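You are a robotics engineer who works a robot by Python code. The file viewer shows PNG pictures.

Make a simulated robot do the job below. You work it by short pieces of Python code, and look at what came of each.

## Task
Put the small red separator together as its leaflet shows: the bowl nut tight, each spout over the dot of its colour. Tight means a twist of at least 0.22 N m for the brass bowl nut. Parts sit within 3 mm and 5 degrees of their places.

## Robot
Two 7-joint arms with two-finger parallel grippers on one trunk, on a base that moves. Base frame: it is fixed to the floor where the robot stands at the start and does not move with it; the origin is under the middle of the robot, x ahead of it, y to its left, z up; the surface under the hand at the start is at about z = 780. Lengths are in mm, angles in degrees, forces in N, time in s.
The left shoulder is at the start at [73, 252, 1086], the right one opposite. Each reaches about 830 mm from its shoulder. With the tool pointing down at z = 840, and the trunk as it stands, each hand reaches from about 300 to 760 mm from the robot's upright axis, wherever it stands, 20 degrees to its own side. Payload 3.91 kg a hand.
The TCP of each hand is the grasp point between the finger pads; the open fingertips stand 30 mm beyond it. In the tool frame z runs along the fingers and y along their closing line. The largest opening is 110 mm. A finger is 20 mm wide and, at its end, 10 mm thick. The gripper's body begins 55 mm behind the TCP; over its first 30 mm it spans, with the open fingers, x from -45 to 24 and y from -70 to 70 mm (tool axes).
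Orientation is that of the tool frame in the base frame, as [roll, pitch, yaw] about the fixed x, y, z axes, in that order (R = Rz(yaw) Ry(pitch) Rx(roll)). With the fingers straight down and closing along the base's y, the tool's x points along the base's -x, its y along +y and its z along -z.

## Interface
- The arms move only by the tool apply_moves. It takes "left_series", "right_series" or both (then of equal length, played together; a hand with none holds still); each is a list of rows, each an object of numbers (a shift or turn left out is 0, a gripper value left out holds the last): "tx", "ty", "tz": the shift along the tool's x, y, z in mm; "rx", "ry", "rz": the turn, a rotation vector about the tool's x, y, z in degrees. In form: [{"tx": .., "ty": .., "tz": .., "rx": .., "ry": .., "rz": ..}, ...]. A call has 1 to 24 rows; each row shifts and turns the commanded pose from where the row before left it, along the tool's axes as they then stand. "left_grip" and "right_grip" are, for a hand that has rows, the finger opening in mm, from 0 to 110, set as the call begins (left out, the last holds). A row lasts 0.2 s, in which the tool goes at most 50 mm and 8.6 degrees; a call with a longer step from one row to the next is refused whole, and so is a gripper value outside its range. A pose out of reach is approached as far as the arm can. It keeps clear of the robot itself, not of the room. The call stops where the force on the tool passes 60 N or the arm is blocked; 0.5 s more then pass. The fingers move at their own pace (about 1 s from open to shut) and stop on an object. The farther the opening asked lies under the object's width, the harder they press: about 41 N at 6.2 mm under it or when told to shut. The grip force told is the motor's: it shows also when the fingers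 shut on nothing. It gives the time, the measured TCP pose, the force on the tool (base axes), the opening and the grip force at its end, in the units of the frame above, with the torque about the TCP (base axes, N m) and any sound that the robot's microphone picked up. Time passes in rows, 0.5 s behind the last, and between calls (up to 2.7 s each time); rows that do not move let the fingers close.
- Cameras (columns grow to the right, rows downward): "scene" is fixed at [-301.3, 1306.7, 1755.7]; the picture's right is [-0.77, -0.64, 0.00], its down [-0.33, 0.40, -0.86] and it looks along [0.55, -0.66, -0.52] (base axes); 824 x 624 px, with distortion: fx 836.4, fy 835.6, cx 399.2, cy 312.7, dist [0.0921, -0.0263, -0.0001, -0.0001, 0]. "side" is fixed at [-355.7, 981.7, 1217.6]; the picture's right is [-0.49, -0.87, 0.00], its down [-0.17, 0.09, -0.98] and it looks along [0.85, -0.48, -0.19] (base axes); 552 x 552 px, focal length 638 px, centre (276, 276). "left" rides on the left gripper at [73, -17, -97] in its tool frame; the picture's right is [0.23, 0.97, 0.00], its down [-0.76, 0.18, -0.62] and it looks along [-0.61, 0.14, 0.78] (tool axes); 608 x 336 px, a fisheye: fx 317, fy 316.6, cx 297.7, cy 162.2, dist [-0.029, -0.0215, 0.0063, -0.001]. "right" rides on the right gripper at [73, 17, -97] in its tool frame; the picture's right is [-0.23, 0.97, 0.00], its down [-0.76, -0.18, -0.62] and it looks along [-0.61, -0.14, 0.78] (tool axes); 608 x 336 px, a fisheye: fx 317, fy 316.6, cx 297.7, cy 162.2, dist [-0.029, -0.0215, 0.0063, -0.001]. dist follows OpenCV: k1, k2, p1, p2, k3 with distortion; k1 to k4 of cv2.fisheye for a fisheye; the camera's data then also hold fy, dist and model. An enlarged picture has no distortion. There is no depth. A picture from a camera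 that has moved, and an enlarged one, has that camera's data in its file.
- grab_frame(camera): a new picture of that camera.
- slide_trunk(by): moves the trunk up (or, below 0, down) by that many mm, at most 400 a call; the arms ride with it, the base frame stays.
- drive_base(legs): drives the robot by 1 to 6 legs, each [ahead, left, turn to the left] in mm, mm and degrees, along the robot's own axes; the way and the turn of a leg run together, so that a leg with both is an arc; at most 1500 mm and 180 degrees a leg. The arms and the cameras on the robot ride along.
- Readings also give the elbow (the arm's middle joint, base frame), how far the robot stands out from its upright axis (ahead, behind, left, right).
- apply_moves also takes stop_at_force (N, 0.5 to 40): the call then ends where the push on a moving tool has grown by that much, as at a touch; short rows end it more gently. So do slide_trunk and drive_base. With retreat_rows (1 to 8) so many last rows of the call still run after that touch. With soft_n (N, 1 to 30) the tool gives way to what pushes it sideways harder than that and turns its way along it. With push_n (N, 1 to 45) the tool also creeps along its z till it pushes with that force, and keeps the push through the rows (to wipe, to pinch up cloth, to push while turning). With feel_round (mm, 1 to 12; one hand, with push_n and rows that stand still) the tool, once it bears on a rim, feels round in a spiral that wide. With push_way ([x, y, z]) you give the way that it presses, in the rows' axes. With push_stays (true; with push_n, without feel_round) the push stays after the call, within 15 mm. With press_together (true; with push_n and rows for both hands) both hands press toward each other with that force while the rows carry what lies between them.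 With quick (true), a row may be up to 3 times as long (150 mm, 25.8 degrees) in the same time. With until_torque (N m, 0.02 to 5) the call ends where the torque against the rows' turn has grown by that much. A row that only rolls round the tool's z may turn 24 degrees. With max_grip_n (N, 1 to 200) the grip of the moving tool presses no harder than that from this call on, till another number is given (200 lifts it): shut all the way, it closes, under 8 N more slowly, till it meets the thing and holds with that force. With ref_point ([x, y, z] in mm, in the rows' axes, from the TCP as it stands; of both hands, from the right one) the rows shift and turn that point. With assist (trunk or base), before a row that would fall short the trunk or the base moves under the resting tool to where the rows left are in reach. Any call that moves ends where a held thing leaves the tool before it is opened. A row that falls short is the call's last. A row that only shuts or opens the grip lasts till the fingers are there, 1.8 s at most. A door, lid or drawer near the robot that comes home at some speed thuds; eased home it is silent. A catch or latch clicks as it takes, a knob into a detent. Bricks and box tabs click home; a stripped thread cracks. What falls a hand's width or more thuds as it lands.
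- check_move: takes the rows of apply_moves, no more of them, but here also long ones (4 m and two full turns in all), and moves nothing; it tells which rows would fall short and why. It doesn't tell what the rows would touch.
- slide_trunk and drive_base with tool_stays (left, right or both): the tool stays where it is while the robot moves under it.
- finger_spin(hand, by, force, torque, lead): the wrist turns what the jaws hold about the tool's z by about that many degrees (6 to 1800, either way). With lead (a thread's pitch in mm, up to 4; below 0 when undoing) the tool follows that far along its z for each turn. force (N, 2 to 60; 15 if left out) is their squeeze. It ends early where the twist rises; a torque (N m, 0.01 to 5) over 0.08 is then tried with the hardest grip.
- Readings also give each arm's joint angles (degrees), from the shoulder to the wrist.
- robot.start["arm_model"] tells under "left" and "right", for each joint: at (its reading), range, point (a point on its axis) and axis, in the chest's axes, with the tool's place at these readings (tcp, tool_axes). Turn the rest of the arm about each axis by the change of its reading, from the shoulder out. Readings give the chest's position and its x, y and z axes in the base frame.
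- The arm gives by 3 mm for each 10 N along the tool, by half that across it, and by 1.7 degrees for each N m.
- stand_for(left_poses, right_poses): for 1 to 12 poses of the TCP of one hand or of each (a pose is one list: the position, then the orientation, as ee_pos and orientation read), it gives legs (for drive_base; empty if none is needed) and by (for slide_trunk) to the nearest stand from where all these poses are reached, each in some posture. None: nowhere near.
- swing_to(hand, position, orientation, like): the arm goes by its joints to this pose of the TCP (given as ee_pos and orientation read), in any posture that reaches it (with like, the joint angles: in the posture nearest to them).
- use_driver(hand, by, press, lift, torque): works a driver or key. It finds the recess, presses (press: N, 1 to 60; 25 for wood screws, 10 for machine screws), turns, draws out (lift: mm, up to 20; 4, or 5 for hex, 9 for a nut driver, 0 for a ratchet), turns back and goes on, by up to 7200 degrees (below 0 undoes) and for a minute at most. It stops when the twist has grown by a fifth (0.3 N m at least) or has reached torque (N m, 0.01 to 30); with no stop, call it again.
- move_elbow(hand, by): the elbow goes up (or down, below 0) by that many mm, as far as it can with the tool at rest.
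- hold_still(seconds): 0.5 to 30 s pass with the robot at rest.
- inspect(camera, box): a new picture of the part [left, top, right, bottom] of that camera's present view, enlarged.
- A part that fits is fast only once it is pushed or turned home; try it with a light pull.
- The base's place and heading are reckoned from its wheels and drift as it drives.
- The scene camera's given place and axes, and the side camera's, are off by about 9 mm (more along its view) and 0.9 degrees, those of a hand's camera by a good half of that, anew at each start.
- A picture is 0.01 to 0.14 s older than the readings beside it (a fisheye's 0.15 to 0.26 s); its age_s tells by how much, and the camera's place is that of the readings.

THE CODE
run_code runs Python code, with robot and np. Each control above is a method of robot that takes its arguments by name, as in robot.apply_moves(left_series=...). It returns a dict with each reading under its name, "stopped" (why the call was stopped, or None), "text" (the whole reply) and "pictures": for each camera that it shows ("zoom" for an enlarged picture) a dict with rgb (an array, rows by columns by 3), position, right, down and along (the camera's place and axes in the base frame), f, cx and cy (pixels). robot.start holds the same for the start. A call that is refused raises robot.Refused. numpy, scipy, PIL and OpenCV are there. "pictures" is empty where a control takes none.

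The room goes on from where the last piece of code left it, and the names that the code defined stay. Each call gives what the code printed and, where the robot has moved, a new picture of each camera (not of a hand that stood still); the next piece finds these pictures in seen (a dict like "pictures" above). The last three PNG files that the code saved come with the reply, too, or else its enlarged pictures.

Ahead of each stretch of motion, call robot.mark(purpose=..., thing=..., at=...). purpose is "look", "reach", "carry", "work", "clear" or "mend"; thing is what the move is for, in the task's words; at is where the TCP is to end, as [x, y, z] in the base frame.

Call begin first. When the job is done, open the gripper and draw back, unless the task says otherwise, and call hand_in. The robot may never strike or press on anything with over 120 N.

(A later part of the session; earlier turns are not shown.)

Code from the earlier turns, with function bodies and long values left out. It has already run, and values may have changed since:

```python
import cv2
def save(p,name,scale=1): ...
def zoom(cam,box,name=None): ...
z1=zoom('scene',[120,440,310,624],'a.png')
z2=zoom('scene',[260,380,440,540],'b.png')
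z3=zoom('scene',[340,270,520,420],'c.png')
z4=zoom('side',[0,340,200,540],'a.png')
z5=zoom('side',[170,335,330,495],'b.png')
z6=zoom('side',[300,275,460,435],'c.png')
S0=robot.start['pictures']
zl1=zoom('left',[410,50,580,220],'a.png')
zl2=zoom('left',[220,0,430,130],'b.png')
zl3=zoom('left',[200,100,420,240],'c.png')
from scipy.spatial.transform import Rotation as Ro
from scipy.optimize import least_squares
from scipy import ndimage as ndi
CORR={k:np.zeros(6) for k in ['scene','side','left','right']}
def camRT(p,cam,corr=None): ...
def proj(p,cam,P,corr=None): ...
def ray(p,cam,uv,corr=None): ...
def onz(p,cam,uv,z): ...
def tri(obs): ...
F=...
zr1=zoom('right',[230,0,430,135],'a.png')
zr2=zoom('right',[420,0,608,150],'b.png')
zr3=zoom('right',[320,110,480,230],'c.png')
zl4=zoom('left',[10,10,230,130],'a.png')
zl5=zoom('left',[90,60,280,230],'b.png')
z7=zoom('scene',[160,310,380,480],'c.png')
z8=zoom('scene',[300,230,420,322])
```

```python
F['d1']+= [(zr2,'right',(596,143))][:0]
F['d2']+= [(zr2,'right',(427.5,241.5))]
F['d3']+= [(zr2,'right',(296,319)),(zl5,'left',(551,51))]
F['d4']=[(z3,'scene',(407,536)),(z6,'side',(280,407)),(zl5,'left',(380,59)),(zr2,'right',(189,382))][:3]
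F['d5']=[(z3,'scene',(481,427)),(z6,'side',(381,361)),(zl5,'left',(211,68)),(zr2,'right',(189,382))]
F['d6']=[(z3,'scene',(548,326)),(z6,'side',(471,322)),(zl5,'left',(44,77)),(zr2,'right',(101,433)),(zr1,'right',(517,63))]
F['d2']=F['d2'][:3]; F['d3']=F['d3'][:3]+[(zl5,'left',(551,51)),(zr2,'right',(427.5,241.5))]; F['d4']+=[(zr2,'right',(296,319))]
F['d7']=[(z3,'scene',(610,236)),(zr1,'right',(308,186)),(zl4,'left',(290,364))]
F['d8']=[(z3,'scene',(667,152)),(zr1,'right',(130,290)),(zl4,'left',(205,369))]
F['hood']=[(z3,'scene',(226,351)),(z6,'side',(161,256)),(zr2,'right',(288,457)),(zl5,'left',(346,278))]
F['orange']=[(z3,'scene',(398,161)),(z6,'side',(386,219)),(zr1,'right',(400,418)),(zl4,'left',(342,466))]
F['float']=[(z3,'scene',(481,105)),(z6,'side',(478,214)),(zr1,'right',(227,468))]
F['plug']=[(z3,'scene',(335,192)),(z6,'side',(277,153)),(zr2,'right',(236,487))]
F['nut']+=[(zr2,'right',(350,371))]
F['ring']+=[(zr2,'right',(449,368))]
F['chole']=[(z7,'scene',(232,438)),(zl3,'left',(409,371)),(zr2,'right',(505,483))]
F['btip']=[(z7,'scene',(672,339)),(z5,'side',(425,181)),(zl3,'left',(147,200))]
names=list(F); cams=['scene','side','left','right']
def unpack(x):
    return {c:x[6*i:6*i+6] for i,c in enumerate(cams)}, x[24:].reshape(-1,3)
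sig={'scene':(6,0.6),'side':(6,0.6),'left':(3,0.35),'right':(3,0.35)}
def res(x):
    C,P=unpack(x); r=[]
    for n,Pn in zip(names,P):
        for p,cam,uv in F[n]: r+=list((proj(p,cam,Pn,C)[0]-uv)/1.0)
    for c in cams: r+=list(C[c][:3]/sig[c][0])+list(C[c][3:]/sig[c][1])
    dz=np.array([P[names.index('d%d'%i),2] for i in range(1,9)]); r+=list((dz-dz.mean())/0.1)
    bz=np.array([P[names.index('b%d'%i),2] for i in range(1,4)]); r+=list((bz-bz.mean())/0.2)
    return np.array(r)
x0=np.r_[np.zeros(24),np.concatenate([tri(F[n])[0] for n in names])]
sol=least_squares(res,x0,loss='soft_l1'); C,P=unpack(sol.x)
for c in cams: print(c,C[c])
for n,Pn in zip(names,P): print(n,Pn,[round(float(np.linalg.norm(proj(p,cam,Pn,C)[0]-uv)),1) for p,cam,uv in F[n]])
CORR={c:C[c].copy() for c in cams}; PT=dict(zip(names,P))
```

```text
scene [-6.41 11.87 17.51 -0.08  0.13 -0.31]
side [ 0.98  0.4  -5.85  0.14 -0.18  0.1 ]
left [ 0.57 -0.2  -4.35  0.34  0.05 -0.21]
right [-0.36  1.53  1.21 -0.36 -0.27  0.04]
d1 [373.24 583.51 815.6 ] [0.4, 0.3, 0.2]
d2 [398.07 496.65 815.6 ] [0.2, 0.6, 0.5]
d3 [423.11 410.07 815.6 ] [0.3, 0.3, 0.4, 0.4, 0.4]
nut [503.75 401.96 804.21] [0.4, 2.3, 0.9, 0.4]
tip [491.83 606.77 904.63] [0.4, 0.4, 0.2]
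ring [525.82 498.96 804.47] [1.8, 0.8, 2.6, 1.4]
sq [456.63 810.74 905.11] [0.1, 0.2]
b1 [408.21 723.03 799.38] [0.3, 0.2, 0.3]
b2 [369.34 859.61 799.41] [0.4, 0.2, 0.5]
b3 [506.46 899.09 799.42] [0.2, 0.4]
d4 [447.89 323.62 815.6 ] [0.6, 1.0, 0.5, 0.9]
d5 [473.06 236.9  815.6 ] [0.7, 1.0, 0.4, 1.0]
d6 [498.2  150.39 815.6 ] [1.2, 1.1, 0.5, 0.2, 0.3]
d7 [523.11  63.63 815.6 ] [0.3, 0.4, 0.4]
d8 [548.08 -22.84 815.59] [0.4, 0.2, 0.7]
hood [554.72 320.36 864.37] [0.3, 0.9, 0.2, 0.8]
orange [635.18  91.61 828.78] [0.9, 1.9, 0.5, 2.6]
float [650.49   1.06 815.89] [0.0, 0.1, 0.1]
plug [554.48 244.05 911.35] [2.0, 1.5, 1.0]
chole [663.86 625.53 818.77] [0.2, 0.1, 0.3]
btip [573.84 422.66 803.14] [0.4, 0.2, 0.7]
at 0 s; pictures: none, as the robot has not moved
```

```python
def zat(cam,P,half_mm,cur=None):
    """zoom round a 3D point, in the present view of cam"""
    p=(cur or CUR)[cam]; uv=proj(p,cam,P)[0]; R,t=camRT(p,cam)
    h=half_mm*p['f']/np.linalg.norm(np.array(P)-t)
    H,W=p['rgb'].shape[:2]
    hx=h*(W/H if cam=='scene' else 1); 
    box=[max(0,uv[0]-hx),max(0,uv[1]-h),min(W,uv[0]+hx),min(H,uv[1]+h)]
    z=zoom(cam,[int(round(b)) for b in box]); z['cam']=cam; return z
CUR=dict(S0)
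def circ(c,r,n=90,a0=0,a1=360):
    a=np.radians(np.linspace(a0,a1,n,endpoint=(a1-a0)<360)); return np.c_[c[0]+r*np.cos(a),c[1]+r*np.sin(a),np.full(n,float(c[2]))]
def grad(p):
    if 'g' not in p:
        im=p['rgb'].astype(np.float32)
        p['g']=(np.stack([ndi.gaussian_filter(im[...,k],1.2,order=(0,1)) for k in range(3)],-1),np.stack([ndi.gaussian_filter(im[...,k],1.2,order=(1,0)) for k in range(3)],-1))
    return p['g']
def samp(G,uv):
    return cv2.remap(G,uv[...,0].astype(np.float32),uv[...,1].astype(np.float32),cv2.INTER_LINEAR,borderValue=0)
def hough(p,xy,rs,zs,n=72):
    cam=p['cam']; gx,gy=grad(p); a=np.linspace(0,2*np.pi,n,endpoint=False)
    Rr,Zz,Aa=np.meshgrid(rs,zs,a,indexing='ij')
    P=np.c_[(xy[0]+Rr*np.cos(Aa)).ravel(),(xy[1]+Rr*np.sin(Aa)).ravel(),Zz.ravel()]
    uv=proj(p,cam,P).reshape(-1,n,2)
    T=np.roll(uv,-1,1)-np.roll(uv,1,1); T/=np.linalg.norm(T,axis=2,keepdims=True)
    out=[]
    for i in range(0,len(uv),30000):
        u=uv[i:i+30000];t=T[i:i+30000]
        g=np.linalg.norm(samp(gx,u)*t[...,1:2]-samp(gy,u)*t[...,0:1],axis=2)
        out.append(np.minimum(g,12).mean(1))
    return np.concatenate(out).reshape(len(rs),len(zs))
def overlay(p,circs,name=None,pts=(),col=(255,0,255)):
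    im=p['rgb'].copy()
    for c,r in circs:
        for u in proj(p,p['cam'],circ(c,r,60)):
            if np.all(np.abs(u)<5000): cv2.circle(im,(int(round(u[0]*16)),int(round(u[1]*16))),14,col,-1,cv2.LINE_AA,4)
    for P in pts:
        u=proj(p,p['cam'],P)[0]; cv2.drawMarker(im,(int(round(u[0])),int(round(u[1]))),(0,255,255),cv2.MARKER_CROSS,10,1)
    if name: save(im,name)
    return im
def peaks(ims,xy,rr,zr,k=10,step=0.4):
    rs=np.arange(*rr,step); zs=np.arange(*zr,step)
    Hs=sum(hough(p,xy,rs,zs) for p in ims)/len(ims)
    m=(Hs==ndi.maximum_filter(Hs,5)); idx=np.argwhere(m); idx=idx[np.argsort(-Hs[m])][:k]
    return [(round(rs[i],1),round(zs[j],1),round(float(Hs[i,j]),1)) for i,j in idx]
def edges(p,c,r,w=4,n=120,thr=3,a0=0,a1=360):
    cam=p['cam']; gx,gy=grad(p); P=circ(c,r,n,a0,a1); uv=proj(p,cam,P)
    d=P-np.array(c,float); Tn=np.c_[-d[:,1],d[:,0],0*d[:,0]]*0.01
    T=proj(p,cam,P+Tn)-uv; T/=np.linalg.norm(T,axis=1,keepdims=True); N=np.c_[T[:,1],-T[:,0]]
    s=np.arange(-w,w+.01,.25); U=uv[:,None]+N[:,None]*s[None,:,None]
    g=np.linalg.norm(samp(gx,U)*N[:,None,0:1]+samp(gy,U)*N[:,None,1:2],axis=2)
    j=g.argmax(1); ok=(j>0)&(j<len(s)-1)&(g.max(1)>thr)
    return U[np.arange(n),j][ok]
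def cres(p,c,r,E,corr=None):
    t,d=ray(p,p['cam'],E,corr); Q=t+d*((c[2]-t[2])/d[:,2])[:,None]
    v=Q[:,:2]-c[:2]; v/=np.linalg.norm(v,axis=1,keepdims=True)
    P=np.c_[c[:2]+r*v,np.full(len(v),c[2])]; uv=proj(p,p['cam'],P,corr)
    T=proj(p,p['cam'],P+np.c_[-v[:,1],v[:,0],0*v[:,0]]*0.1,corr)-uv; T/=np.linalg.norm(T,axis=1,keepdims=True)
    return (E-uv)[:,0]*T[:,1]-(E-uv)[:,1]*T[:,0]
def fitc(ims,xy,rz,ws=(5,3,2),free='xyrz'):
    xy=np.array(xy,float); rz=np.array(rz,float)
    for w in ws:
        E=[(p,i,edges(p,[*xy,rz[i,1]],rz[i,0],w)) for p in ims for i in range(len(rz))]
        E=[e for e in E if len(e[2])>5]; rz0=rz.copy()
        def f(x):
            q=x[2:].reshape(-1,2)
            return np.concatenate([cres(p,np.r_[x[:2],q[i,1]],q[i,0],e) for p,i,e in E]+[(q[:,0]-rz0[:,0])*(0.1 if 'r' in free else 1000),(q[:,1]-rz0[:,1])*(0.1 if 'z' in free else 1000)])
        s=least_squares(f,np.r_[xy,rz.ravel()],loss='cauchy',f_scale=0.6); xy=s.x[:2]; rz=s.x[2:].reshape(-1,2)
    return xy,rz,float(np.median(np.abs(s.fun)))
for z,c in [(z1,'scene'),(z2,'scene'),(z3,'scene'),(z7,'scene'),(z8,'scene'),(z4,'side'),(z5,'side'),(z6,'side'),(zl1,'left'),(zl2,'left'),(zl3,'left'),(zl4,'left'),(zl5,'left'),(zr1,'right'),(zr2,'right'),(zr3,'right')]: z['cam']=c
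IM={}
def ims(n,P,half,cs): IM[n]=[zat(c,P,half) for c in cs]; return IM[n]
print('base',peaks(ims('base',[456.6,810.7,870],110,['scene','side','left']),PT['sq'],(10,80),(790,960)))
print('bb',peaks(ims('bb',[491.8,606.8,840],75,['scene','side','left']),PT['tip'],(3,50),(780,910),14))
print('ring',peaks(ims('ring',PT['ring'],60,['scene','side','left']),PT['ring'],(25,50),(785,815)))
print('d2',peaks(ims('d2',PT['d2'],55,['scene','side','left']),PT['d2'],(8,45),(785,825)))
print('nut',peaks(ims('nut',PT['nut'],40,['scene','side','left']),PT['nut'],(3,25),(780,815)))
print('hood',peaks(ims('hood',PT['hood']-[0,0,35],70,['scene','side','right']),PT['hood'],(3,50),(780,870)))
print('orange',peaks(ims('orange',PT['orange']-[0,0,15],60,['scene','side','right']),PT['orange'],(8,45),(785,835)))
print('float',peaks(ims('float',PT['float']-[0,0,15],50,['scene','side','right']),PT['float'],(3,35),(780,820)))
print('chamber',peaks(ims('chamber',PT['chole'],90,['scene','side','left']),PT['chole'],(3,70),(780,860),14))
```

```text
base [(np.float64(66.4), np.float64(937.6), 11.9), (np.float64(60.0), np.float64(937.6), 11.8), (np.float64(15.6), np.float64(894.4), 7.4), (np.float64(62.8), np.float64(940.4), 7.2), (np.float64(63.6), np.float64(935.6), 6.9), (np.float64(10.0), np.float64(894.4), 5.8), (np.float64(13.6), np.float64(897.2), 5.6), (np.float64(64.4), np.float64(883.2), 4.9), (np.float64(11.6), np.float64(890.4), 4.8), (np.float64(76.0), np.float64(795.6), 4.8)]
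bb [(np.float64(5.0), np.float64(905.2), 11.0), (np.float64(46.6), np.float64(809.2), 9.5), (np.float64(35.8), np.float64(814.8), 9.5), (np.float64(6.2), np.float64(889.2), 9.2), (np.float64(5.0), np.float64(888.0), 9.1), (np.float64(3.4), np.float64(886.8), 8.9), (np.float64(38.6), np.float64(810.4), 8.8), (np.float64(6.2), np.float64(892.0), 8.8), (np.float64(6.2), np.float64(893.6), 8.4), (np.float64(3.0), np.float64(891.6), 8.4), (np.float64(6.2), np.float64(902.4), 8.3), (np.float64(3.4), np.float64(896.0), 8.2), (np.float64(37.8), np.float64(812.8), 8.2), (np.float64(4.2), np.float64(890.4), 8.1)]
ring [(np.float64(38.6), np.float64(805.4), 7.6), (np.float64(45.8), np.float64(805.4), 7.4), (np.float64(36.2), np.float64(803.4), 6.8), (np.float64(35.0), np.float64(802.2), 6.7), (np.float64(42.2), np.float64(790.2), 6.6), (np.float64(42.6), np.float64(798.2), 6.5), (np.float64(49.0), np.float64(803.4), 6.0), (np.float64(45.4), np.float64(793.4), 5.9), (np.float64(33.8), np.float64(799.4), 5.8), (np.float64(42.6), np.float64(803.0), 5.7)]
d2 [(np.float64(13.6), np.float64(815.4), 12.0), (np.float64(38.0), np.float64(800.2), 10.6), (np.float64(13.6), np.float64(817.8), 6.6), (np.float64(18.8), np.float64(815.0), 6.3), (np.float64(14.0), np.float64(812.2), 6.0), (np.float64(18.8), np.float64(817.4), 5.1), (np.float64(40.4), np.float64(790.6), 4.5), (np.float64(40.8), np.float64(793.8), 4.5), (np.float64(12.4), np.float64(822.6), 4.2), (np.float64(9.6), np.float64(819.4), 4.1)]
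nut [(np.float64(6.2), np.float64(803.6), 10.5), (np.float64(18.2), np.float64(804.0), 10.5), (np.float64(18.2), np.float64(789.2), 6.4), (np.float64(3.4), np.float64(796.8), 5.1), (np.float64(4.2), np.float64(795.2), 4.1), (np.float64(21.4), np.float64(797.6), 3.9), (np.float64(4.2), np.float64(812.0), 3.8), (np.float64(7.0), np.float64(780.0), 3.7), (np.float64(3.8), np.float64(800.0), 3.7), (np.float64(4.2), np.float64(809.6), 3.6)]
hood [(np.float64(8.6), np.float64(864.0), 11.7), (np.float64(23.0), np.float64(864.0), 8.8), (np.float64(45.0), np.float64(830.0), 7.1), (np.float64(23.4), np.float64(849.2), 5.2), (np.float64(21.4), np.float64(848.0), 5.1), (np.float64(45.0), np.float64(789.6), 5.1), (np.float64(3.8), np.float64(860.4), 4.6), (np.float64(4.6), np.float64(865.6), 4.3), (np.float64(3.8), np.float64(867.6), 4.3), (np.float64(3.0), np.float64(857.2), 4.3)]
orange [(np.float64(13.6), np.float64(828.6), 9.1), (np.float64(17.2), np.float64(828.6), 8.8), (np.float64(15.6), np.float64(829.8), 8.3), (np.float64(38.0), np.float64(799.4), 7.3), (np.float64(39.2), np.float64(798.6), 6.9), (np.float64(17.2), np.float64(814.6), 6.2), (np.float64(12.4), np.float64(831.4), 5.7), (np.float64(15.2), np.float64(832.2), 4.9), (np.float64(18.4), np.float64(831.0), 4.6), (np.float64(41.2), np.float64(795.8), 4.5)]
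float [(np.float64(7.0), np.float64(816.0), 7.6), (np.float64(26.6), np.float64(801.2), 6.3), (np.float64(27.8), np.float64(800.4), 5.9), (np.float64(27.4), np.float64(789.6), 5.3), (np.float64(8.2), np.float64(801.6), 4.8), (np.float64(30.2), np.float64(790.8), 4.7), (np.float64(3.8), np.float64(782.0), 4.5), (np.float64(3.0), np.float64(792.4), 3.9), (np.float64(3.0), np.float64(813.6), 3.8), (np.float64(3.0), np.float64(783.6), 3.4)]
chamber [(np.float64(66.2), np.float64(848.4), 11.4), (np.float64(60.2), np.float64(848.8), 11.4), (np.float64(33.0), np.float64(832.8), 10.6), (np.float64(29.8), np.float64(829.6), 10.0), (np.float64(31.4), np.float64(832.4), 8.6), (np.float64(5.0), np.float64(818.0), 8.1), (np.float64(62.6), np.float64(851.2), 6.9), (np.float64(66.2), np.float64(802.8), 6.7), (np.float64(29.4), np.float64(818.4), 6.3), (np.float64(31.0), np.float64(816.4), 6.2), (np.float64(32.6), np.float64(818.0), 6.1), (np.float64(26.2), np.float64(820.8), 6.1), (np.float64(3.0), np.float64(844.0), 5.9), (np.float64(24.6), np.float64(822.8), 5.9)]
at 0 s; pictures: 050_zoom.png, 051_zoom.png, 052_zoom.png
```

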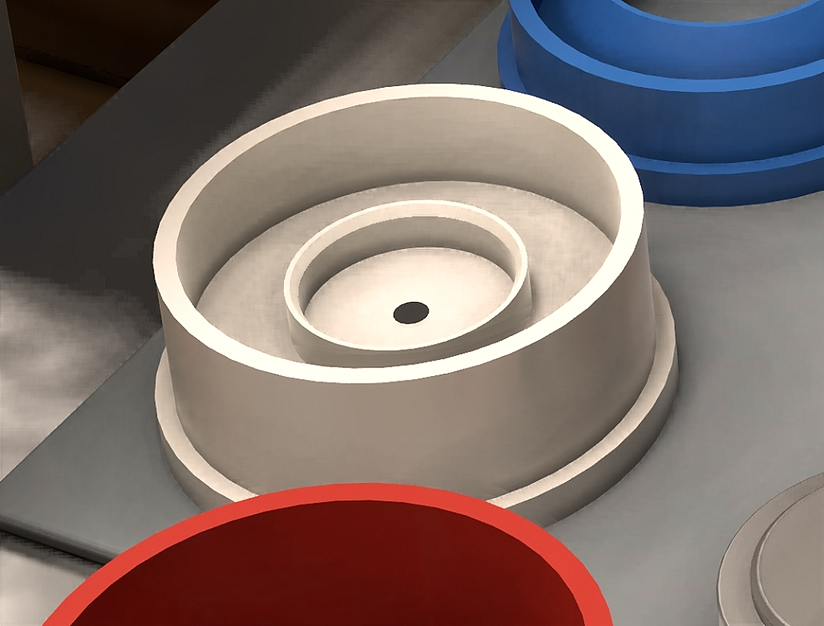

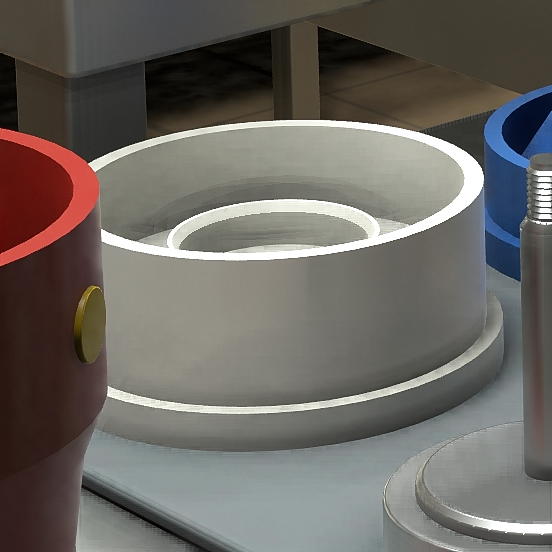

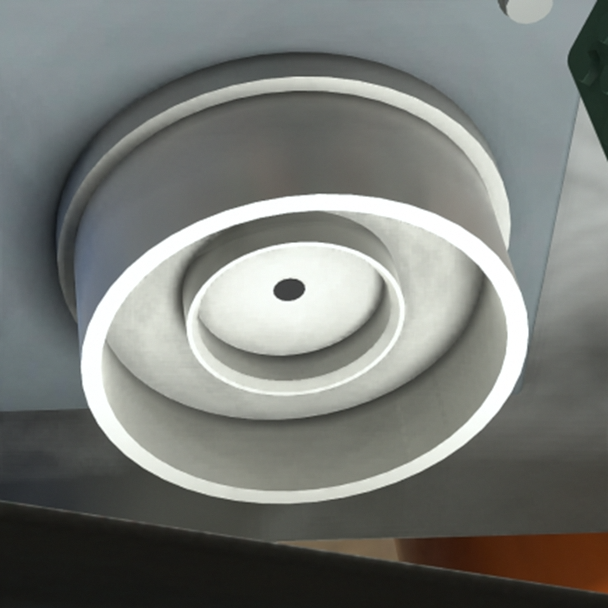

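```python
def pk(*a,**k): return [tuple(float(v) for v in q) for q in peaks(*a,**k)]
G={}
def fit(n,xy,rz,**k):
    G[n]=fitc(IM[n],xy[:2],rz,**k); print(n,G[n][0],G[n][1].round(1).tolist(),round(G[n][2],2))
fit('base',PT['sq'],[(66.4,937.6),(60,937.6),(15.6,894.4)])
fit('bb',PT['tip'],[(46.6,809.2),(35.8,814.8),(5,905)])
fit('ring',PT['ring'],[(38.6,805.4),(45.8,805.4)],ws=(9,6,3,2))
for i in range(1,9):
    n='d%d'%i
    ims(n,PT[n],55,['scene','side','left' if i<=5 else 'right']); fit(n,PT[n],[(13.6,815.5),(38,800.2),(18.8,815.3)])
fit('nut',PT['nut'],[(6.2,803.6),(18.2,804)])
fit('hood',PT['hood'],[(8.6,864),(23,864),(45,830)])
fit('orange',PT['orange'],[(13.6,828.6),(17.2,828.6),(38,799.4)])
fit('float',PT['float'],[(7,816),(27.8,800.4)])
fit('chamber',PT['chole'],[(66.2,848.4),(60.2,848.6),(33,832.8),(5,818)])
b,e=tri([(z7,'scene',(420,220)),(z5,'side',(241,68)),(zl3,'left',(167,393))]); print(b,e)
y,e=tri([(z7,'scene',(651,89)),(zl5,'left',(323,426))]); print(y,e)
t,e=tri([(zr3,'right',(243,337)),(z6,'side',(215,107))]); print(t,e)
d,e=tri([(z6,'side',(301,209)),(z3,'scene',(327,192))]); print(d,e)
print('blue',pk(ims('blue',b-[0,0,15],100,['scene','side','left']),b,(30,80),(780,850)))
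print('yellow',pk(ims('yellow',y-[0,0,15],100,['scene','side','left']),y,(30,80),(780,850)))
ims('tank',[780,90,850],130,['scene','side','right'])
save(IM['tank'][0],'a.png');save(IM['tank'][1],'b.png');save(IM['tank'][2],'c.png')
```

```text
base [457.31 810.96] [[66.2, 937.4], [60.1, 937.4], [15.9, 893.1]] 0.26
bb [491.89 607.  ] [[46.6, 809.2], [35.9, 814.8], [4.9, 905.2]] 0.31
ring [528.68 497.73] [[39.1, 803.8], [46.1, 803.8]] 0.65
d1 [373.5  583.36] [[13.8, 815.0], [38.1, 799.9], [19.1, 815.0]] 0.28
d2 [398.53 496.6 ] [[13.8, 815.0], [38.1, 799.9], [19.1, 814.9]] 0.48
d3 [423.16 409.96] [[13.8, 815.0], [38.1, 799.9], [19.1, 815.0]] 0.28
d4 [448.05 323.26] [[13.8, 815.0], [38.1, 799.9], [19.1, 815.0]] 0.25
d5 [473.02 236.45] [[13.8, 814.9], [38.1, 799.8], [19.0, 814.9]] 0.28
d6 [497.75 149.95] [[13.8, 815.0], [38.1, 799.9], [19.0, 815.0]] 0.25
d7 [523.58  63.62] [[13.8, 814.8], [38.2, 799.8], [19.1, 814.8]] 0.31
d8 [548.62 -23.36] [[13.8, 814.7], [38.2, 799.5], [19.1, 814.7]] 0.4
nut [503.88 401.91] [[6.3, 803.5], [18.3, 803.7]] 0.73
hood [554.7  320.29] [[8.7, 864.0], [23.1, 864.1], [45.1, 829.9]] 0.48
orange [634.14  92.95] [[13.8, 829.4], [17.0, 829.4], [38.0, 800.3]] 0.37
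float [650.7    1.11] [[7.1, 816.2], [27.9, 800.3]] 0.61
chamber [664.18 625.52] [[66.2, 848.3], [60.1, 848.4], [33.1, 832.2], [4.9, 818.4]] 0.24
[712.78 460.31 831.78] [np.float64(0.5950725545074736), np.float64(0.46503662834876963), np.float64(0.292097581229214)]
[707.4  294.94 832.81] [np.float64(0.40910402098781445), np.float64(0.4091040209879054)]
[771.63 110.27 865.66] [np.float64(12.155943668578976), np.float64(12.155943668578784)]
[618.54 171.75 852.81] [np.float64(1.2288038048504928), np.float64(1.2288038048504812)]
blue [(41.2, 834.0, 11.2), (60.4, 827.2, 9.3), (66.4, 827.2, 9.3), (63.2, 829.2, 7.4), (63.6, 824.0, 6.2), (68.4, 802.4, 5.8), (72.8, 790.0, 5.8), (66.8, 800.4, 5.6), (71.6, 801.2, 5.5), (64.8, 798.8, 5.4)]
yellow [(41.2, 834.0, 11.7), (66.4, 827.6, 9.8), (60.4, 827.6, 9.7), (63.2, 829.6, 7.7), (67.2, 802.0, 6.8), (72.0, 801.6, 6.5), (63.2, 824.4, 6.3), (72.0, 789.6, 6.2), (46.8, 838.4, 5.8), (64.8, 799.2, 5.8)]
at 0 s; pictures: a.png, b.png, c.png
```

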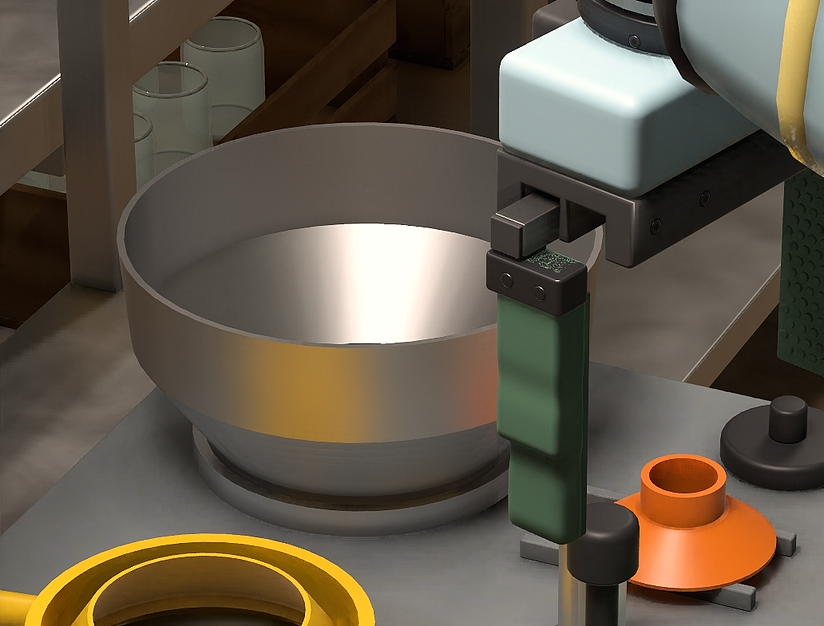

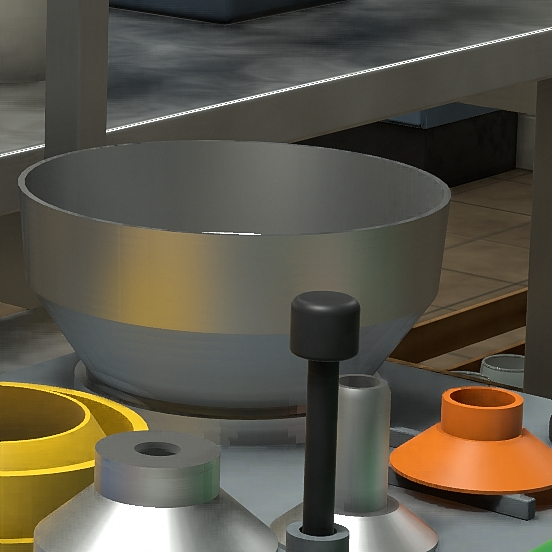

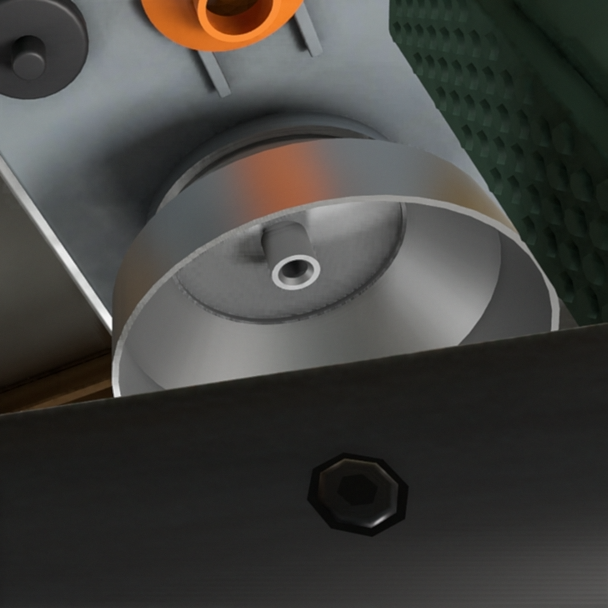

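```python
fit('blue',b,[(41.2,834),(60.4,827.2),(66.4,827.2)])
fit('yellow',y,[(41.2,834),(60.4,827.4),(66.4,827.4)])
t,e=tri([(IM['tank'][0],'scene',(360,232)),(IM['tank'][1],'side',(234,187))]); print(t,e)
print('tank',pk(IM['tank'],t,(60,110),(780,910)))
for zz in (820,825,830,835,840): print(zz,onz(IM['tank'][2],'right',(296,272),zz))
ims('dist',[606,182,830],60,['scene','side','right'])
ims('plug',[554.5,244,850],75,['scene','side','right'])
ims('sq',PT['sq'],25,['scene','left'])
def cat(L,name,h=None):
    A=[(p['rgb'] if isinstance(p,dict) else p) for p in L]; h=h or min(a.shape[0] for a in A)
    A=[cv2.resize(a,(int(a.shape[1]*h/a.shape[0]),h),interpolation=cv2.INTER_AREA if a.shape[0]>h else cv2.INTER_CUBIC) if a.shape[0]!=h else a for a in A]
    save(np.hstack(A),name)
save(IM['dist'][0],'a0.png')
cat(IM['dist'][1:],'a.png');cat(IM['plug'][:2],'b.png');cat(IM['sq'],'c.png')
```

```text
blue [711.1 461.8] [[41.1, 835.3], [60.0, 828.3], [66.1, 828.4]] 0.51
yellow [706.73 296.65] [[39.9, 834.5], [60.1, 828.4], [66.1, 828.5]] 0.5
[791.22 108.63 892.09] [np.float64(0.5545050274522136), np.float64(0.5545050274521993)]
tank [(99.2, 893.6, 8.2), (97.2, 894.0, 7.2), (64.0, 805.2, 5.2), (94.0, 847.2, 4.9), (68.4, 799.2, 4.7), (71.6, 802.4, 4.6), (69.2, 800.8, 4.5), (63.6, 799.6, 4.3), (65.6, 801.2, 4.2), (60.0, 803.6, 4.0)]
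820 [[801.76 111.67 820.  ]]
825 [[796.84 110.7  825.  ]]
830 [[791.92 109.73 830.  ]]
835 [[786.99 108.76 835.  ]]
840 [[782.07 107.79 840.  ]]
at 0 s; pictures: a.png, b.png, c.png
```

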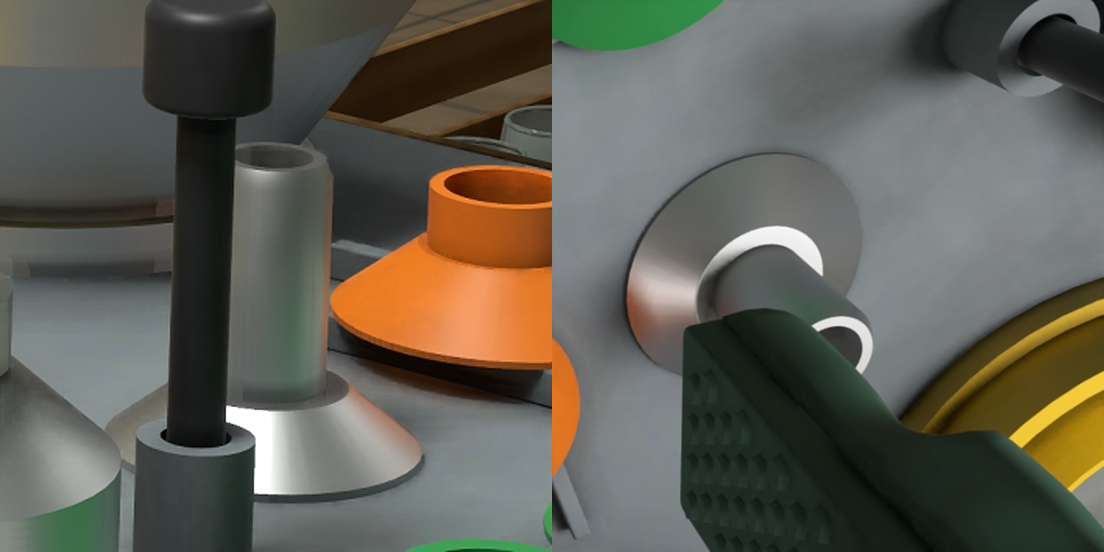

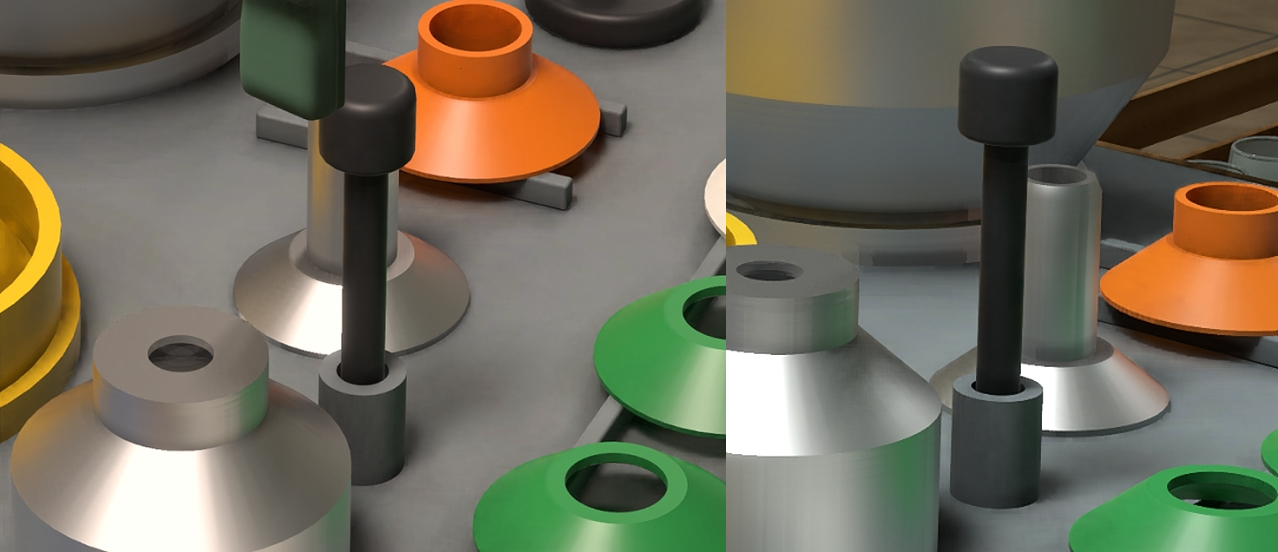

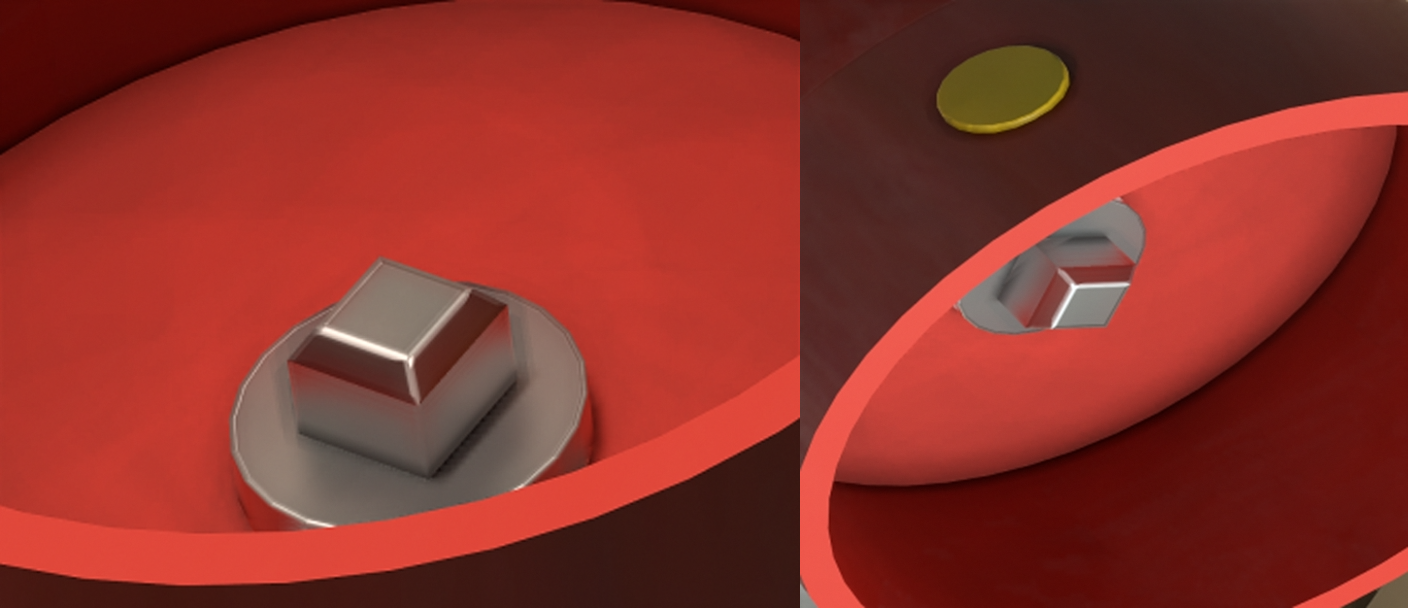

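```python
fit('tank',t,[(99.2,893.6),(97,893.8),(71.6,802.4)])
d,e=tri([(IM['dist'][1],'side',(276,155)),(IM['dist'][2],'right',((838-552)*608/552,345*608/552))]); print(d,e)
print(pk(IM['dist'],d,(5,40),(780,880)))
# table edge
for uv in [(520,312),(430,480),(352,618)]:
    P=onz(S0['scene'],'scene',uv,785)[0]; print('edge',P, P[:2]@[.961,.277])
for uv in [(597,580),(648,505),(610,620)]:
    t0,d0=ray(S0['scene'],'scene',uv); 
    print('knee',[ (t0+d0[0]*(yy-t0[1])/d0[0,1]).round() for yy in (-100,0,100,150)])
zf=zat('side',np.array(robot.start['left_ee_pos'])+[0,0,15],90); zg=zat('scene',np.array(robot.start['left_ee_pos'])+[0,0,15],90)
cat([zf,zg],'a.png')
zb=zoom('scene',[560,440,824,624],'b.png')
zc=zoom('left',[200,0,608,110],'c.png')
```

```text
tank [791.26 109.66] [[99.0, 893.7], [96.8, 894.5], [71.5, 802.4]] 0.57
[605.23 183.83 857.59] [np.float64(0.36216401788475255), np.float64(0.36216401788473135)]
[(8.2, 857.2, 5.0), (8.6, 802.4, 4.8), (5.0, 855.6, 4.7), (5.0, 859.2, 4.6), (6.2, 853.2, 4.6), (9.0, 798.8, 4.3), (14.2, 804.4, 4.3), (5.4, 858.0, 4.3), (5.0, 780.0, 4.2), (7.4, 858.4, 4.2)]
edge [513.39 -87.87 785.  ] 469.0337549200205
edge [333.57 465.5  785.  ] 449.5070540725398
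edge [248.19 748.05 785.  ] 445.72223250965175
knee [array([ 243., -100.,  128.]), array([205.,   0., 242.]), array([167., 100., 357.]), array([148., 150., 414.])]
knee [array([ 160., -100.,  424.]), array([128.,   0., 518.]), array([ 96., 100., 611.]), array([ 80., 150., 658.])]
knee [array([ 195., -100.,   25.]), array([160.,   0., 147.]), array([126., 100., 269.]), array([109., 150., 330.])]
at 0 s; pictures: a.png, b.png, c.png
```

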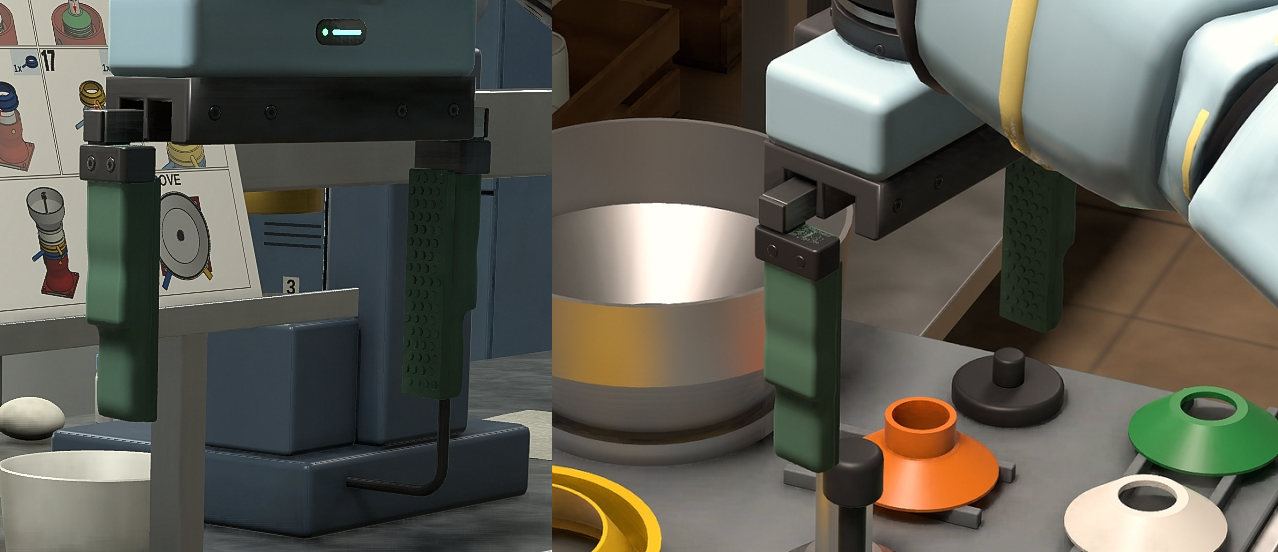

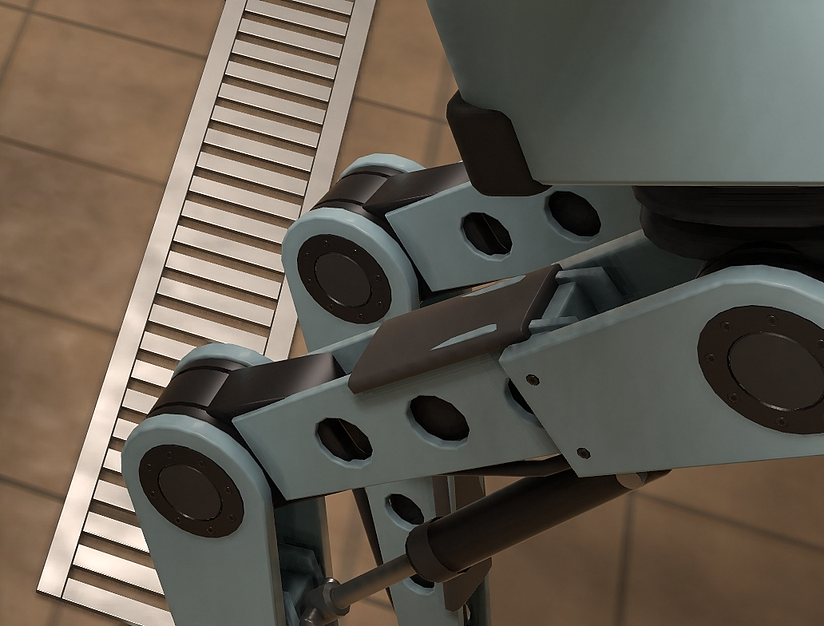

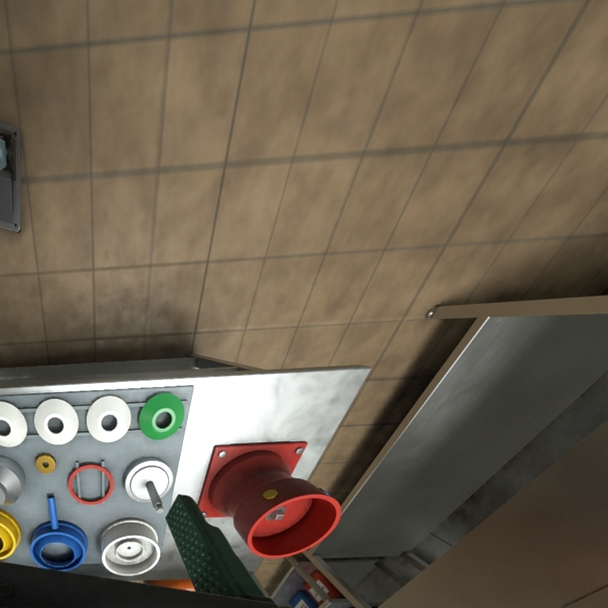

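```python
print('foot',onz(zc,'left',[(20,230),(18,128)],15))
AM=robot.start['arm_model']
def fk(arm,q,full=False):
    m=AM[arm]; R=np.eye(3); t=np.zeros(3); pts=[]; axs=[]
    for i in range(7):
        a=np.array(m['axis'][i]); a=a/np.linalg.norm(a); p=np.array(m['point'][i])
        pts.append(R@p+t); axs.append(R@a)
        Ri=Ro.from_rotvec(a*np.radians(q[i]-m['at'][i])).as_matrix()
        t=t+R@(p-Ri@p); R=R@Ri
    T=np.array(m['tool_axes']).T
    return (R@np.array(m['tcp'])+t,R@T,np.array(pts),np.array(axs))
def Rdown(yaw):  # yaw 0: tool x along base -x, y along +y
    return Ro.from_euler('z',yaw,degrees=True).as_matrix()@np.diag([-1.,1,-1])
def chest(stand,cp=(55.2+1.6,0,1096),pitch=30.74):
    Rz=Ro.from_euler('z',stand[2],degrees=True).as_matrix()
    return Rz@Ro.from_euler('y',pitch,degrees=True).as_matrix(), np.array([stand[0],stand[1],0])+Rz@np.array(cp)
def ik(arm,P,R,ch,q0=None,it=60):
    Rc,tc=ch; Pl=Rc.T@(np.array(P)-tc); Rl=Rc.T@R
    m=AM[arm]; rg=np.array(m['range']); q=np.array(m['at'] if q0 is None else q0,float); mid=rg.mean(1); half=(rg[:,1]-rg[:,0])/2
    for k in range(it):
        p,Rr,pts,axs=fk(arm,q)
        e=np.r_[Pl-p,200*Ro.from_matrix(Rl@Rr.T).as_rotvec()]
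        J=np.vstack([np.cross(axs,p-pts).T,200*axs.T])
        Ji=J.T@np.linalg.inv(J@J.T+100*np.eye(6))
        g=-((q-mid)/half)**5*0.15*(k<it-10)
        dq=Ji@e+(np.eye(7)-np.linalg.pinv(J)@J)@g
        dq*=min(1,0.3/max(1e-9,np.abs(dq).max())); q=np.clip(q+np.degrees(dq),rg[:,0],rg[:,1])
    p,Rr,pts,axs=fk(arm,q); err=np.linalg.norm(np.r_[Pl-p,200*Ro.from_matrix(Rl@Rr.T).as_rotvec()])
    return q,err,np.minimum(q-rg[:,0],rg[:,1]-q).min(),Rc@pts[3]+tc
TH=16.07; U=np.array([np.cos(np.radians(TH)),np.sin(np.radians(TH))]); V=np.array([-U[1],U[0]])
AX=G['base'][0]
keys={'sep_lo':[*AX,945],'sep_hi':[*AX,1080],'bb':[492,607,880],'d1':[373,583,822],'d8':[549,-23,822],'d6':[498,150,822],'float':[651,1,835],'orange':[634,93,845],
'blue':[711-55,462-15,845],'chamber':[664-55,625-15,860],'tank':[791-90,110+30,885],'tankP':[AX[0]-30,AX[1]-90,1160],'plugP':[*AX,1295]}
import time
for arm,u0,v0,hd in [('left',200,20,TH),('left',200,80,TH),('left',220,0,TH),('right',200,480,TH),('right',200,420,TH)]:
    st=[*(u0*U+v0*V),hd]; print(arm,u0,v0,np.round(st))
    for k,P in keys.items():
        out=[]
        for yw in (-45,0,45):
            q,e,mg,el=ik(arm,P,Rdown(hd+yw),chest(st)); out.append('%5.1f/%3d/el%3d'%(e,mg,q[3]))
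        print('   %-8s'%k,out)
```

```text
foot [[ 89.18 158.84  15.  ]
 [-99.68 140.93  15.  ]]
left 200 20 [187.  75.  16.]
   sep_lo   ['  0.0/ 33/el 74', '  0.0/ 33/el 74', '  0.0/ 33/el 74']
   sep_hi   ['  0.0/ 19/el 63', '  0.0/ 19/el 63', '  0.0/ 19/el 63']
   bb       ['  0.0/ 31/el112', '  0.0/ 31/el112', '  0.0/ 31/el112']
   d1       ['  0.0/ 12/el131', '  0.0/ 12/el131', '  0.0/ 12/el131']
   d8       ['378.5/  0/el115', '377.9/  0/el114', '431.8/  0/el125']
   d6       ['156.0/  0/el125', '156.0/  0/el125', '156.0/  0/el125']
   float    ['386.5/  0/el100', '386.3/  0/el100', '385.9/  0/el100']
   orange   ['273.2/  0/el102', '273.1/  0/el102', '273.1/  0/el102']
   blue     ['  0.0/  4/el 93', '  0.0/  4/el 93', '  0.0/  3/el 93']
   chamber  ['  0.0/ 18/el 87', '  0.0/ 18/el 87', '  0.0/ 18/el 87']
   tank     ['263.4/  0/el 91', '263.4/  0/el 91', '263.3/  0/el 91']
   tankP    ['  0.0/ 14/el 81', '  0.0/ 14/el 81', '  0.0/ 14/el 81']
   plugP    [' 36.5/  1/el 19', ' 42.2/  0/el  4', ' 41.9/  0/el  4']
left 200 80 [170. 132.  16.]
   sep_lo   ['  0.0/ 34/el 86', '  0.0/ 35/el 86', '  0.0/ 35/el 86']
   sep_hi   ['  0.0/ 21/el 77', '  0.0/ 21/el 77', '  0.0/ 21/el 77']
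   bb       ['  0.0/ 26/el117', '  0.0/ 26/el117', '  0.0/ 26/el117']
   d1       ['  0.0/  5/el138', '  0.0/  5/el138', '  0.0/  5/el138']
   d8       ['450.3/  0/el112', '444.0/  0/el112', '489.6/  0/el123']
   d6       ['231.3/  0/el121', '231.3/  0/el121', '232.4/  0/el123']
   float    ['458.1/  0/el 98', '457.9/  0/el 98', '456.7/  0/el 98']
   orange   ['346.1/  0/el100', '346.0/  0/el100', '345.7/  0/el100']
   blue     [' 15.5/  0/el 91', ' 15.5/  0/el 91', ' 15.8/  0/el 91']
   chamber  ['  0.0/ 14/el 91', '  0.0/ 14/el 91', '  0.0/ 14/el 91']
   tank     ['333.9/  0/el 89', '333.8/  0/el 89', '333.6/  0/el 89']
   tankP    ['  0.0/ 14/el 91', '  0.0/ 15/el 91', '  0.0/ 15/el 91']
   plugP    [' 50.7/  0/el 11', ' 50.5/  0/el 11', ' 50.3/  0/el 11']
left 220 0 [211.  61.  16.]
   sep_lo   ['  0.0/ 32/el 73', '  0.0/ 32/el 73', '  0.0/ 32/el 73']
   sep_hi   ['  0.0/ 19/el 63', '  0.0/ 19/el 63', '  0.0/ 19/el 63']
   bb       ['  0.0/ 29/el114', '  0.0/ 29/el114', '  0.0/ 29/el114']
   d1       ['  0.0/ 11/el132', '  0.0/ 11/el132', '  0.0/ 11/el132']
   d8       ['356.9/  0/el118', '353.2/  0/el118', '416.9/  0/el129']
   d6       ['134.9/  0/el130', '134.9/  0/el130', '270.5/  0/el138']
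   float    ['358.7/  0/el104', '358.6/  0/el104', '358.1/  0/el104']
   orange   ['244.1/  0/el106', '244.0/  0/el106', '244.0/  0/el106']
   blue     ['  0.0/  7/el 98', '  0.0/  7/el 98', '  0.0/  7/el 98']
   chamber  ['  0.0/ 22/el 91', '  0.0/ 22/el 91', '  0.0/ 22/el 91']
   tank     ['229.9/  0/el 95', '229.8/  0/el 95', '229.7/  0/el 95']
   tankP    ['  0.0/ 14/el 81', '  0.0/ 14/el 81', '  0.0/ 14/el 81']
   plugP    [' 37.1/  1/el 21', ' 42.3/  0/el  4', ' 42.0/  0/el  4']
right 200 480 [ 59. 517.  16.]
   sep_lo   ['  0.0/  5/el 62', '  0.0/  5/el 62', '  0.0/  5/el 62']
   sep_hi   ['  0.0/  2/el 50', '  0.0/  2/el 50', '  0.0/  2/el 50']
   bb       ['  0.0/ 31/el107', '  0.0/ 31/el107', '  0.0/ 31/el107']
   d1       ['  0.0/ 17/el126', '  0.0/ 17/el126', '  0.0/ 17/el126']
   d8       ['  0.0/ 28/el 94', ' 56.0/  0/el 94', '212.3/  0/el 94']
   d6       ['  0.0/ 16/el127', '  0.0/ 16/el127', ' 85.6/  0/el127']
   float    ['  0.0/ 27/el 75', ' 60.0/  0/el 76', '216.6/  0/el 76']
   orange   ['  0.0/ 31/el 93', '  0.0/  0/el 93', '155.1/  0/el 93']
   blue     ['  0.0/ 30/el 93', '  0.0/ 31/el 93', '  4.9/  0/el 93']
   chamber  ['  0.0/ 31/el 83', '  0.0/ 31/el 83', '  0.0/ 12/el 83']
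   tank     ['  0.0/ 24/el 81', '  0.0/  1/el 81', '152.2/  0/el 81']
   tankP    ['  0.0/ 12/el 72', '  0.0/ 12/el 72', '  0.0/ 10/el 72']
   plugP    ['124.5/  0/el  5', '128.4/  0/el  5', '116.2/  0/el  7']
right 200 420 [ 76. 459.  16.]
   sep_lo   [' 85.1/  0/el 42', ' 85.0/  0/el 42', ' 85.1/  0/el 42']
   sep_hi   ['139.2/  0/el 26', '120.4/  0/el 29', '138.3/  0/el 26']
   bb       ['  0.0/ 32/el 99', '  0.0/ 31/el 99', '  0.0/ 31/el 99']
   d1       ['  0.0/ 27/el116', '  0.0/ 27/el116', '  0.0/ 27/el116']
   d8       ['  0.0/ 36/el107', ' 15.6/  0/el107', '172.0/  0/el107']
   d6       ['  0.0/  9/el134', '  0.0/  9/el134', ' 41.0/  0/el134']
   float    ['  0.0/ 33/el 89', ' 19.1/  0/el 89', '175.8/  0/el 89']
   orange   ['  0.0/ 31/el103', '  0.0/ 11/el103', '116.6/  0/el103']
   blue     ['  0.0/ 31/el 91', '  0.0/ 31/el 91', '  0.0/  4/el 91']
   chamber  ['  0.0/ 31/el 75', '  0.0/ 31/el 75', '  0.0/ 14/el 75']
   tank     ['  0.0/ 24/el 90', '  0.0/ 11/el 90', '115.5/  0/el 90']
   tankP    ['  0.0/  6/el 57', '  0.0/  6/el 57', '  0.0/  6/el 57']
   plugP    ['177.8/  0/el  5', '178.5/  0/el  5', '179.3/  0/el  5']
at 0 s; pictures: none, as the robot has not moved
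```

```python
print('other table foot',onz(zc,'left',[(432,313)],0), 'own corner',onz(zc,'left',[(370,368)],785))
print(onz(zc,'left',[(484,318)],250),onz(zc,'left',[(484,318)],400))
keys={'sep_lo':([*AX,945],-90),'sep_hi':([*AX,1080],-90),'d1':([373,583,822],-90),'d3':([423,410,822],-90),'d4':([448,323,822],-90),'d5':([473,236,822],-90),'d4hi':([448,323,1000],-90),'d8':([549,-23,822],-90),'float':([651,1,835],-90),
'tank':([791-90,110+30,885],-90),'tankP':([AX[0]-30,AX[1]-90,1160],-20),'plugP':([*AX,1295],-20)}
print(list(keys))
t0=time.time()
for u0,v0,dh in [(200,520,0),(200,560,0),(230,540,0),(260,540,0),(260,580,0),(180,480,10),(210,480,10),(210,520,10),(240,520,10),(170,460,20),(200,500,20)]:
    st=[*(u0*U+v0*V),TH+dh]; out=[]
    for k,(P,yw) in keys.items():
        q,e,mg,el=ik('right',P,Rdown(TH+yw),chest(st),it=40); out.append(('%2d/%3d'%(mg,q[3])) if e<1 else 'x%4d '%e)
    print(u0,v0,dh,' '.join(out))
print(time.time()-t0)
poses=[[*AX,945,180,0,TH+180-90],[*AX,1290,180,0,TH+180-40],[651,1,835,180,0,TH+90],[448,323,822,180,0,TH+90],[700,140,885,180,0,TH+90]]
print(robot.stand_for(right_poses=poses))
print(robot.stand_for(right_poses=[poses[i] for i in (0,2,3,4)]))
```

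```text
other table foot [[ -68.65 1718.39    0.  ]] own corner [[231.26 877.82 785.  ]]
[[ -24.81 1628.39  250.  ]] [[  22.78 1446.34  400.  ]]
['sep_lo', 'sep_hi', 'd1', 'd3', 'd4', 'd5', 'd4hi', 'd8', 'float', 'tank', 'tankP', 'plugP']
200 520 0 13/ 73 11/ 62 12/131  0/143  2/141 10/133  4/139 42/ 85 33/ 64 25/ 74 12/ 80 x  99 
200 560 0 20/ 81 18/ 72  8/135  0/143  5/138 15/128  7/136 41/ 74 32/ 50 25/ 64 11/ 87 x  77 
230 540 0 18/ 84 16/ 74  5/138 x  37  x   8   8/135  0/143 43/ 84 34/ 65 25/ 77 12/ 89 x 112 
260 540 0 18/ 90 17/ 81  1/142 x  76  x  45   4/139 x  22  38/ 87 36/ 71 25/ 84 13/ 94 x  21 
260 580 0 25/ 97 19/ 89 x  24  x  69  x  15  10/133  0/144 42/ 76 34/ 58 25/ 75 12/100 x   6 
180 480 10 19/ 72 16/ 62 12/131 x  24  x  19   4/139 x   3  32/ 93 38/ 76 26/ 84 11/ 80 x  57 
210 480 10 20/ 79 17/ 69  8/135 x  63  x  59  x   1  x  32  27/ 97 40/ 82 27/ 91 12/ 86 x  70 
210 520 10 27/ 88 18/ 79  2/141 x  68  x  39   4/139 x  17  30/ 87 39/ 71 27/ 83 11/ 93 x  32 
240 520 10 27/ 93 19/ 84 x   9  x 111  x  78   0/143 x  45  25/ 90 41/ 76 29/ 90 12/ 97 x  11 
170 460 20 26/ 79 16/ 70  7/136 x  64  x  58   0/143 x  31  18/ 96 34/ 80 31/ 90 10/ 86 x  46 
200 500 20 27/ 94 17/ 85 x  12  x 113  x  76   1/142 x  44  16/ 89 32/ 75 33/ 89 10/ 98 x  12 
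3.578443765640259
{'stopped': None, 'text': 'legs: [[0.0, 300.0, 0.0], [0.0, 0.0, 90.0]]\nby: 100.0', 'legs': [[0.0, 300.0, 0.0], [0.0, 0.0, 90.0]], 'by': 100.0, 'pictures': {}}
{'stopped': None, 'text': 'legs: [[75.0, 450.0, 0.0], [0.0, 0.0, 30.0]]\nby: 100.0', 'legs': [[75.0, 450.0, 0.0], [0.0, 0.0, 30.0]], 'by': 100.0, 'pictures': {}}
at 0 s; pictures: scene, side
```

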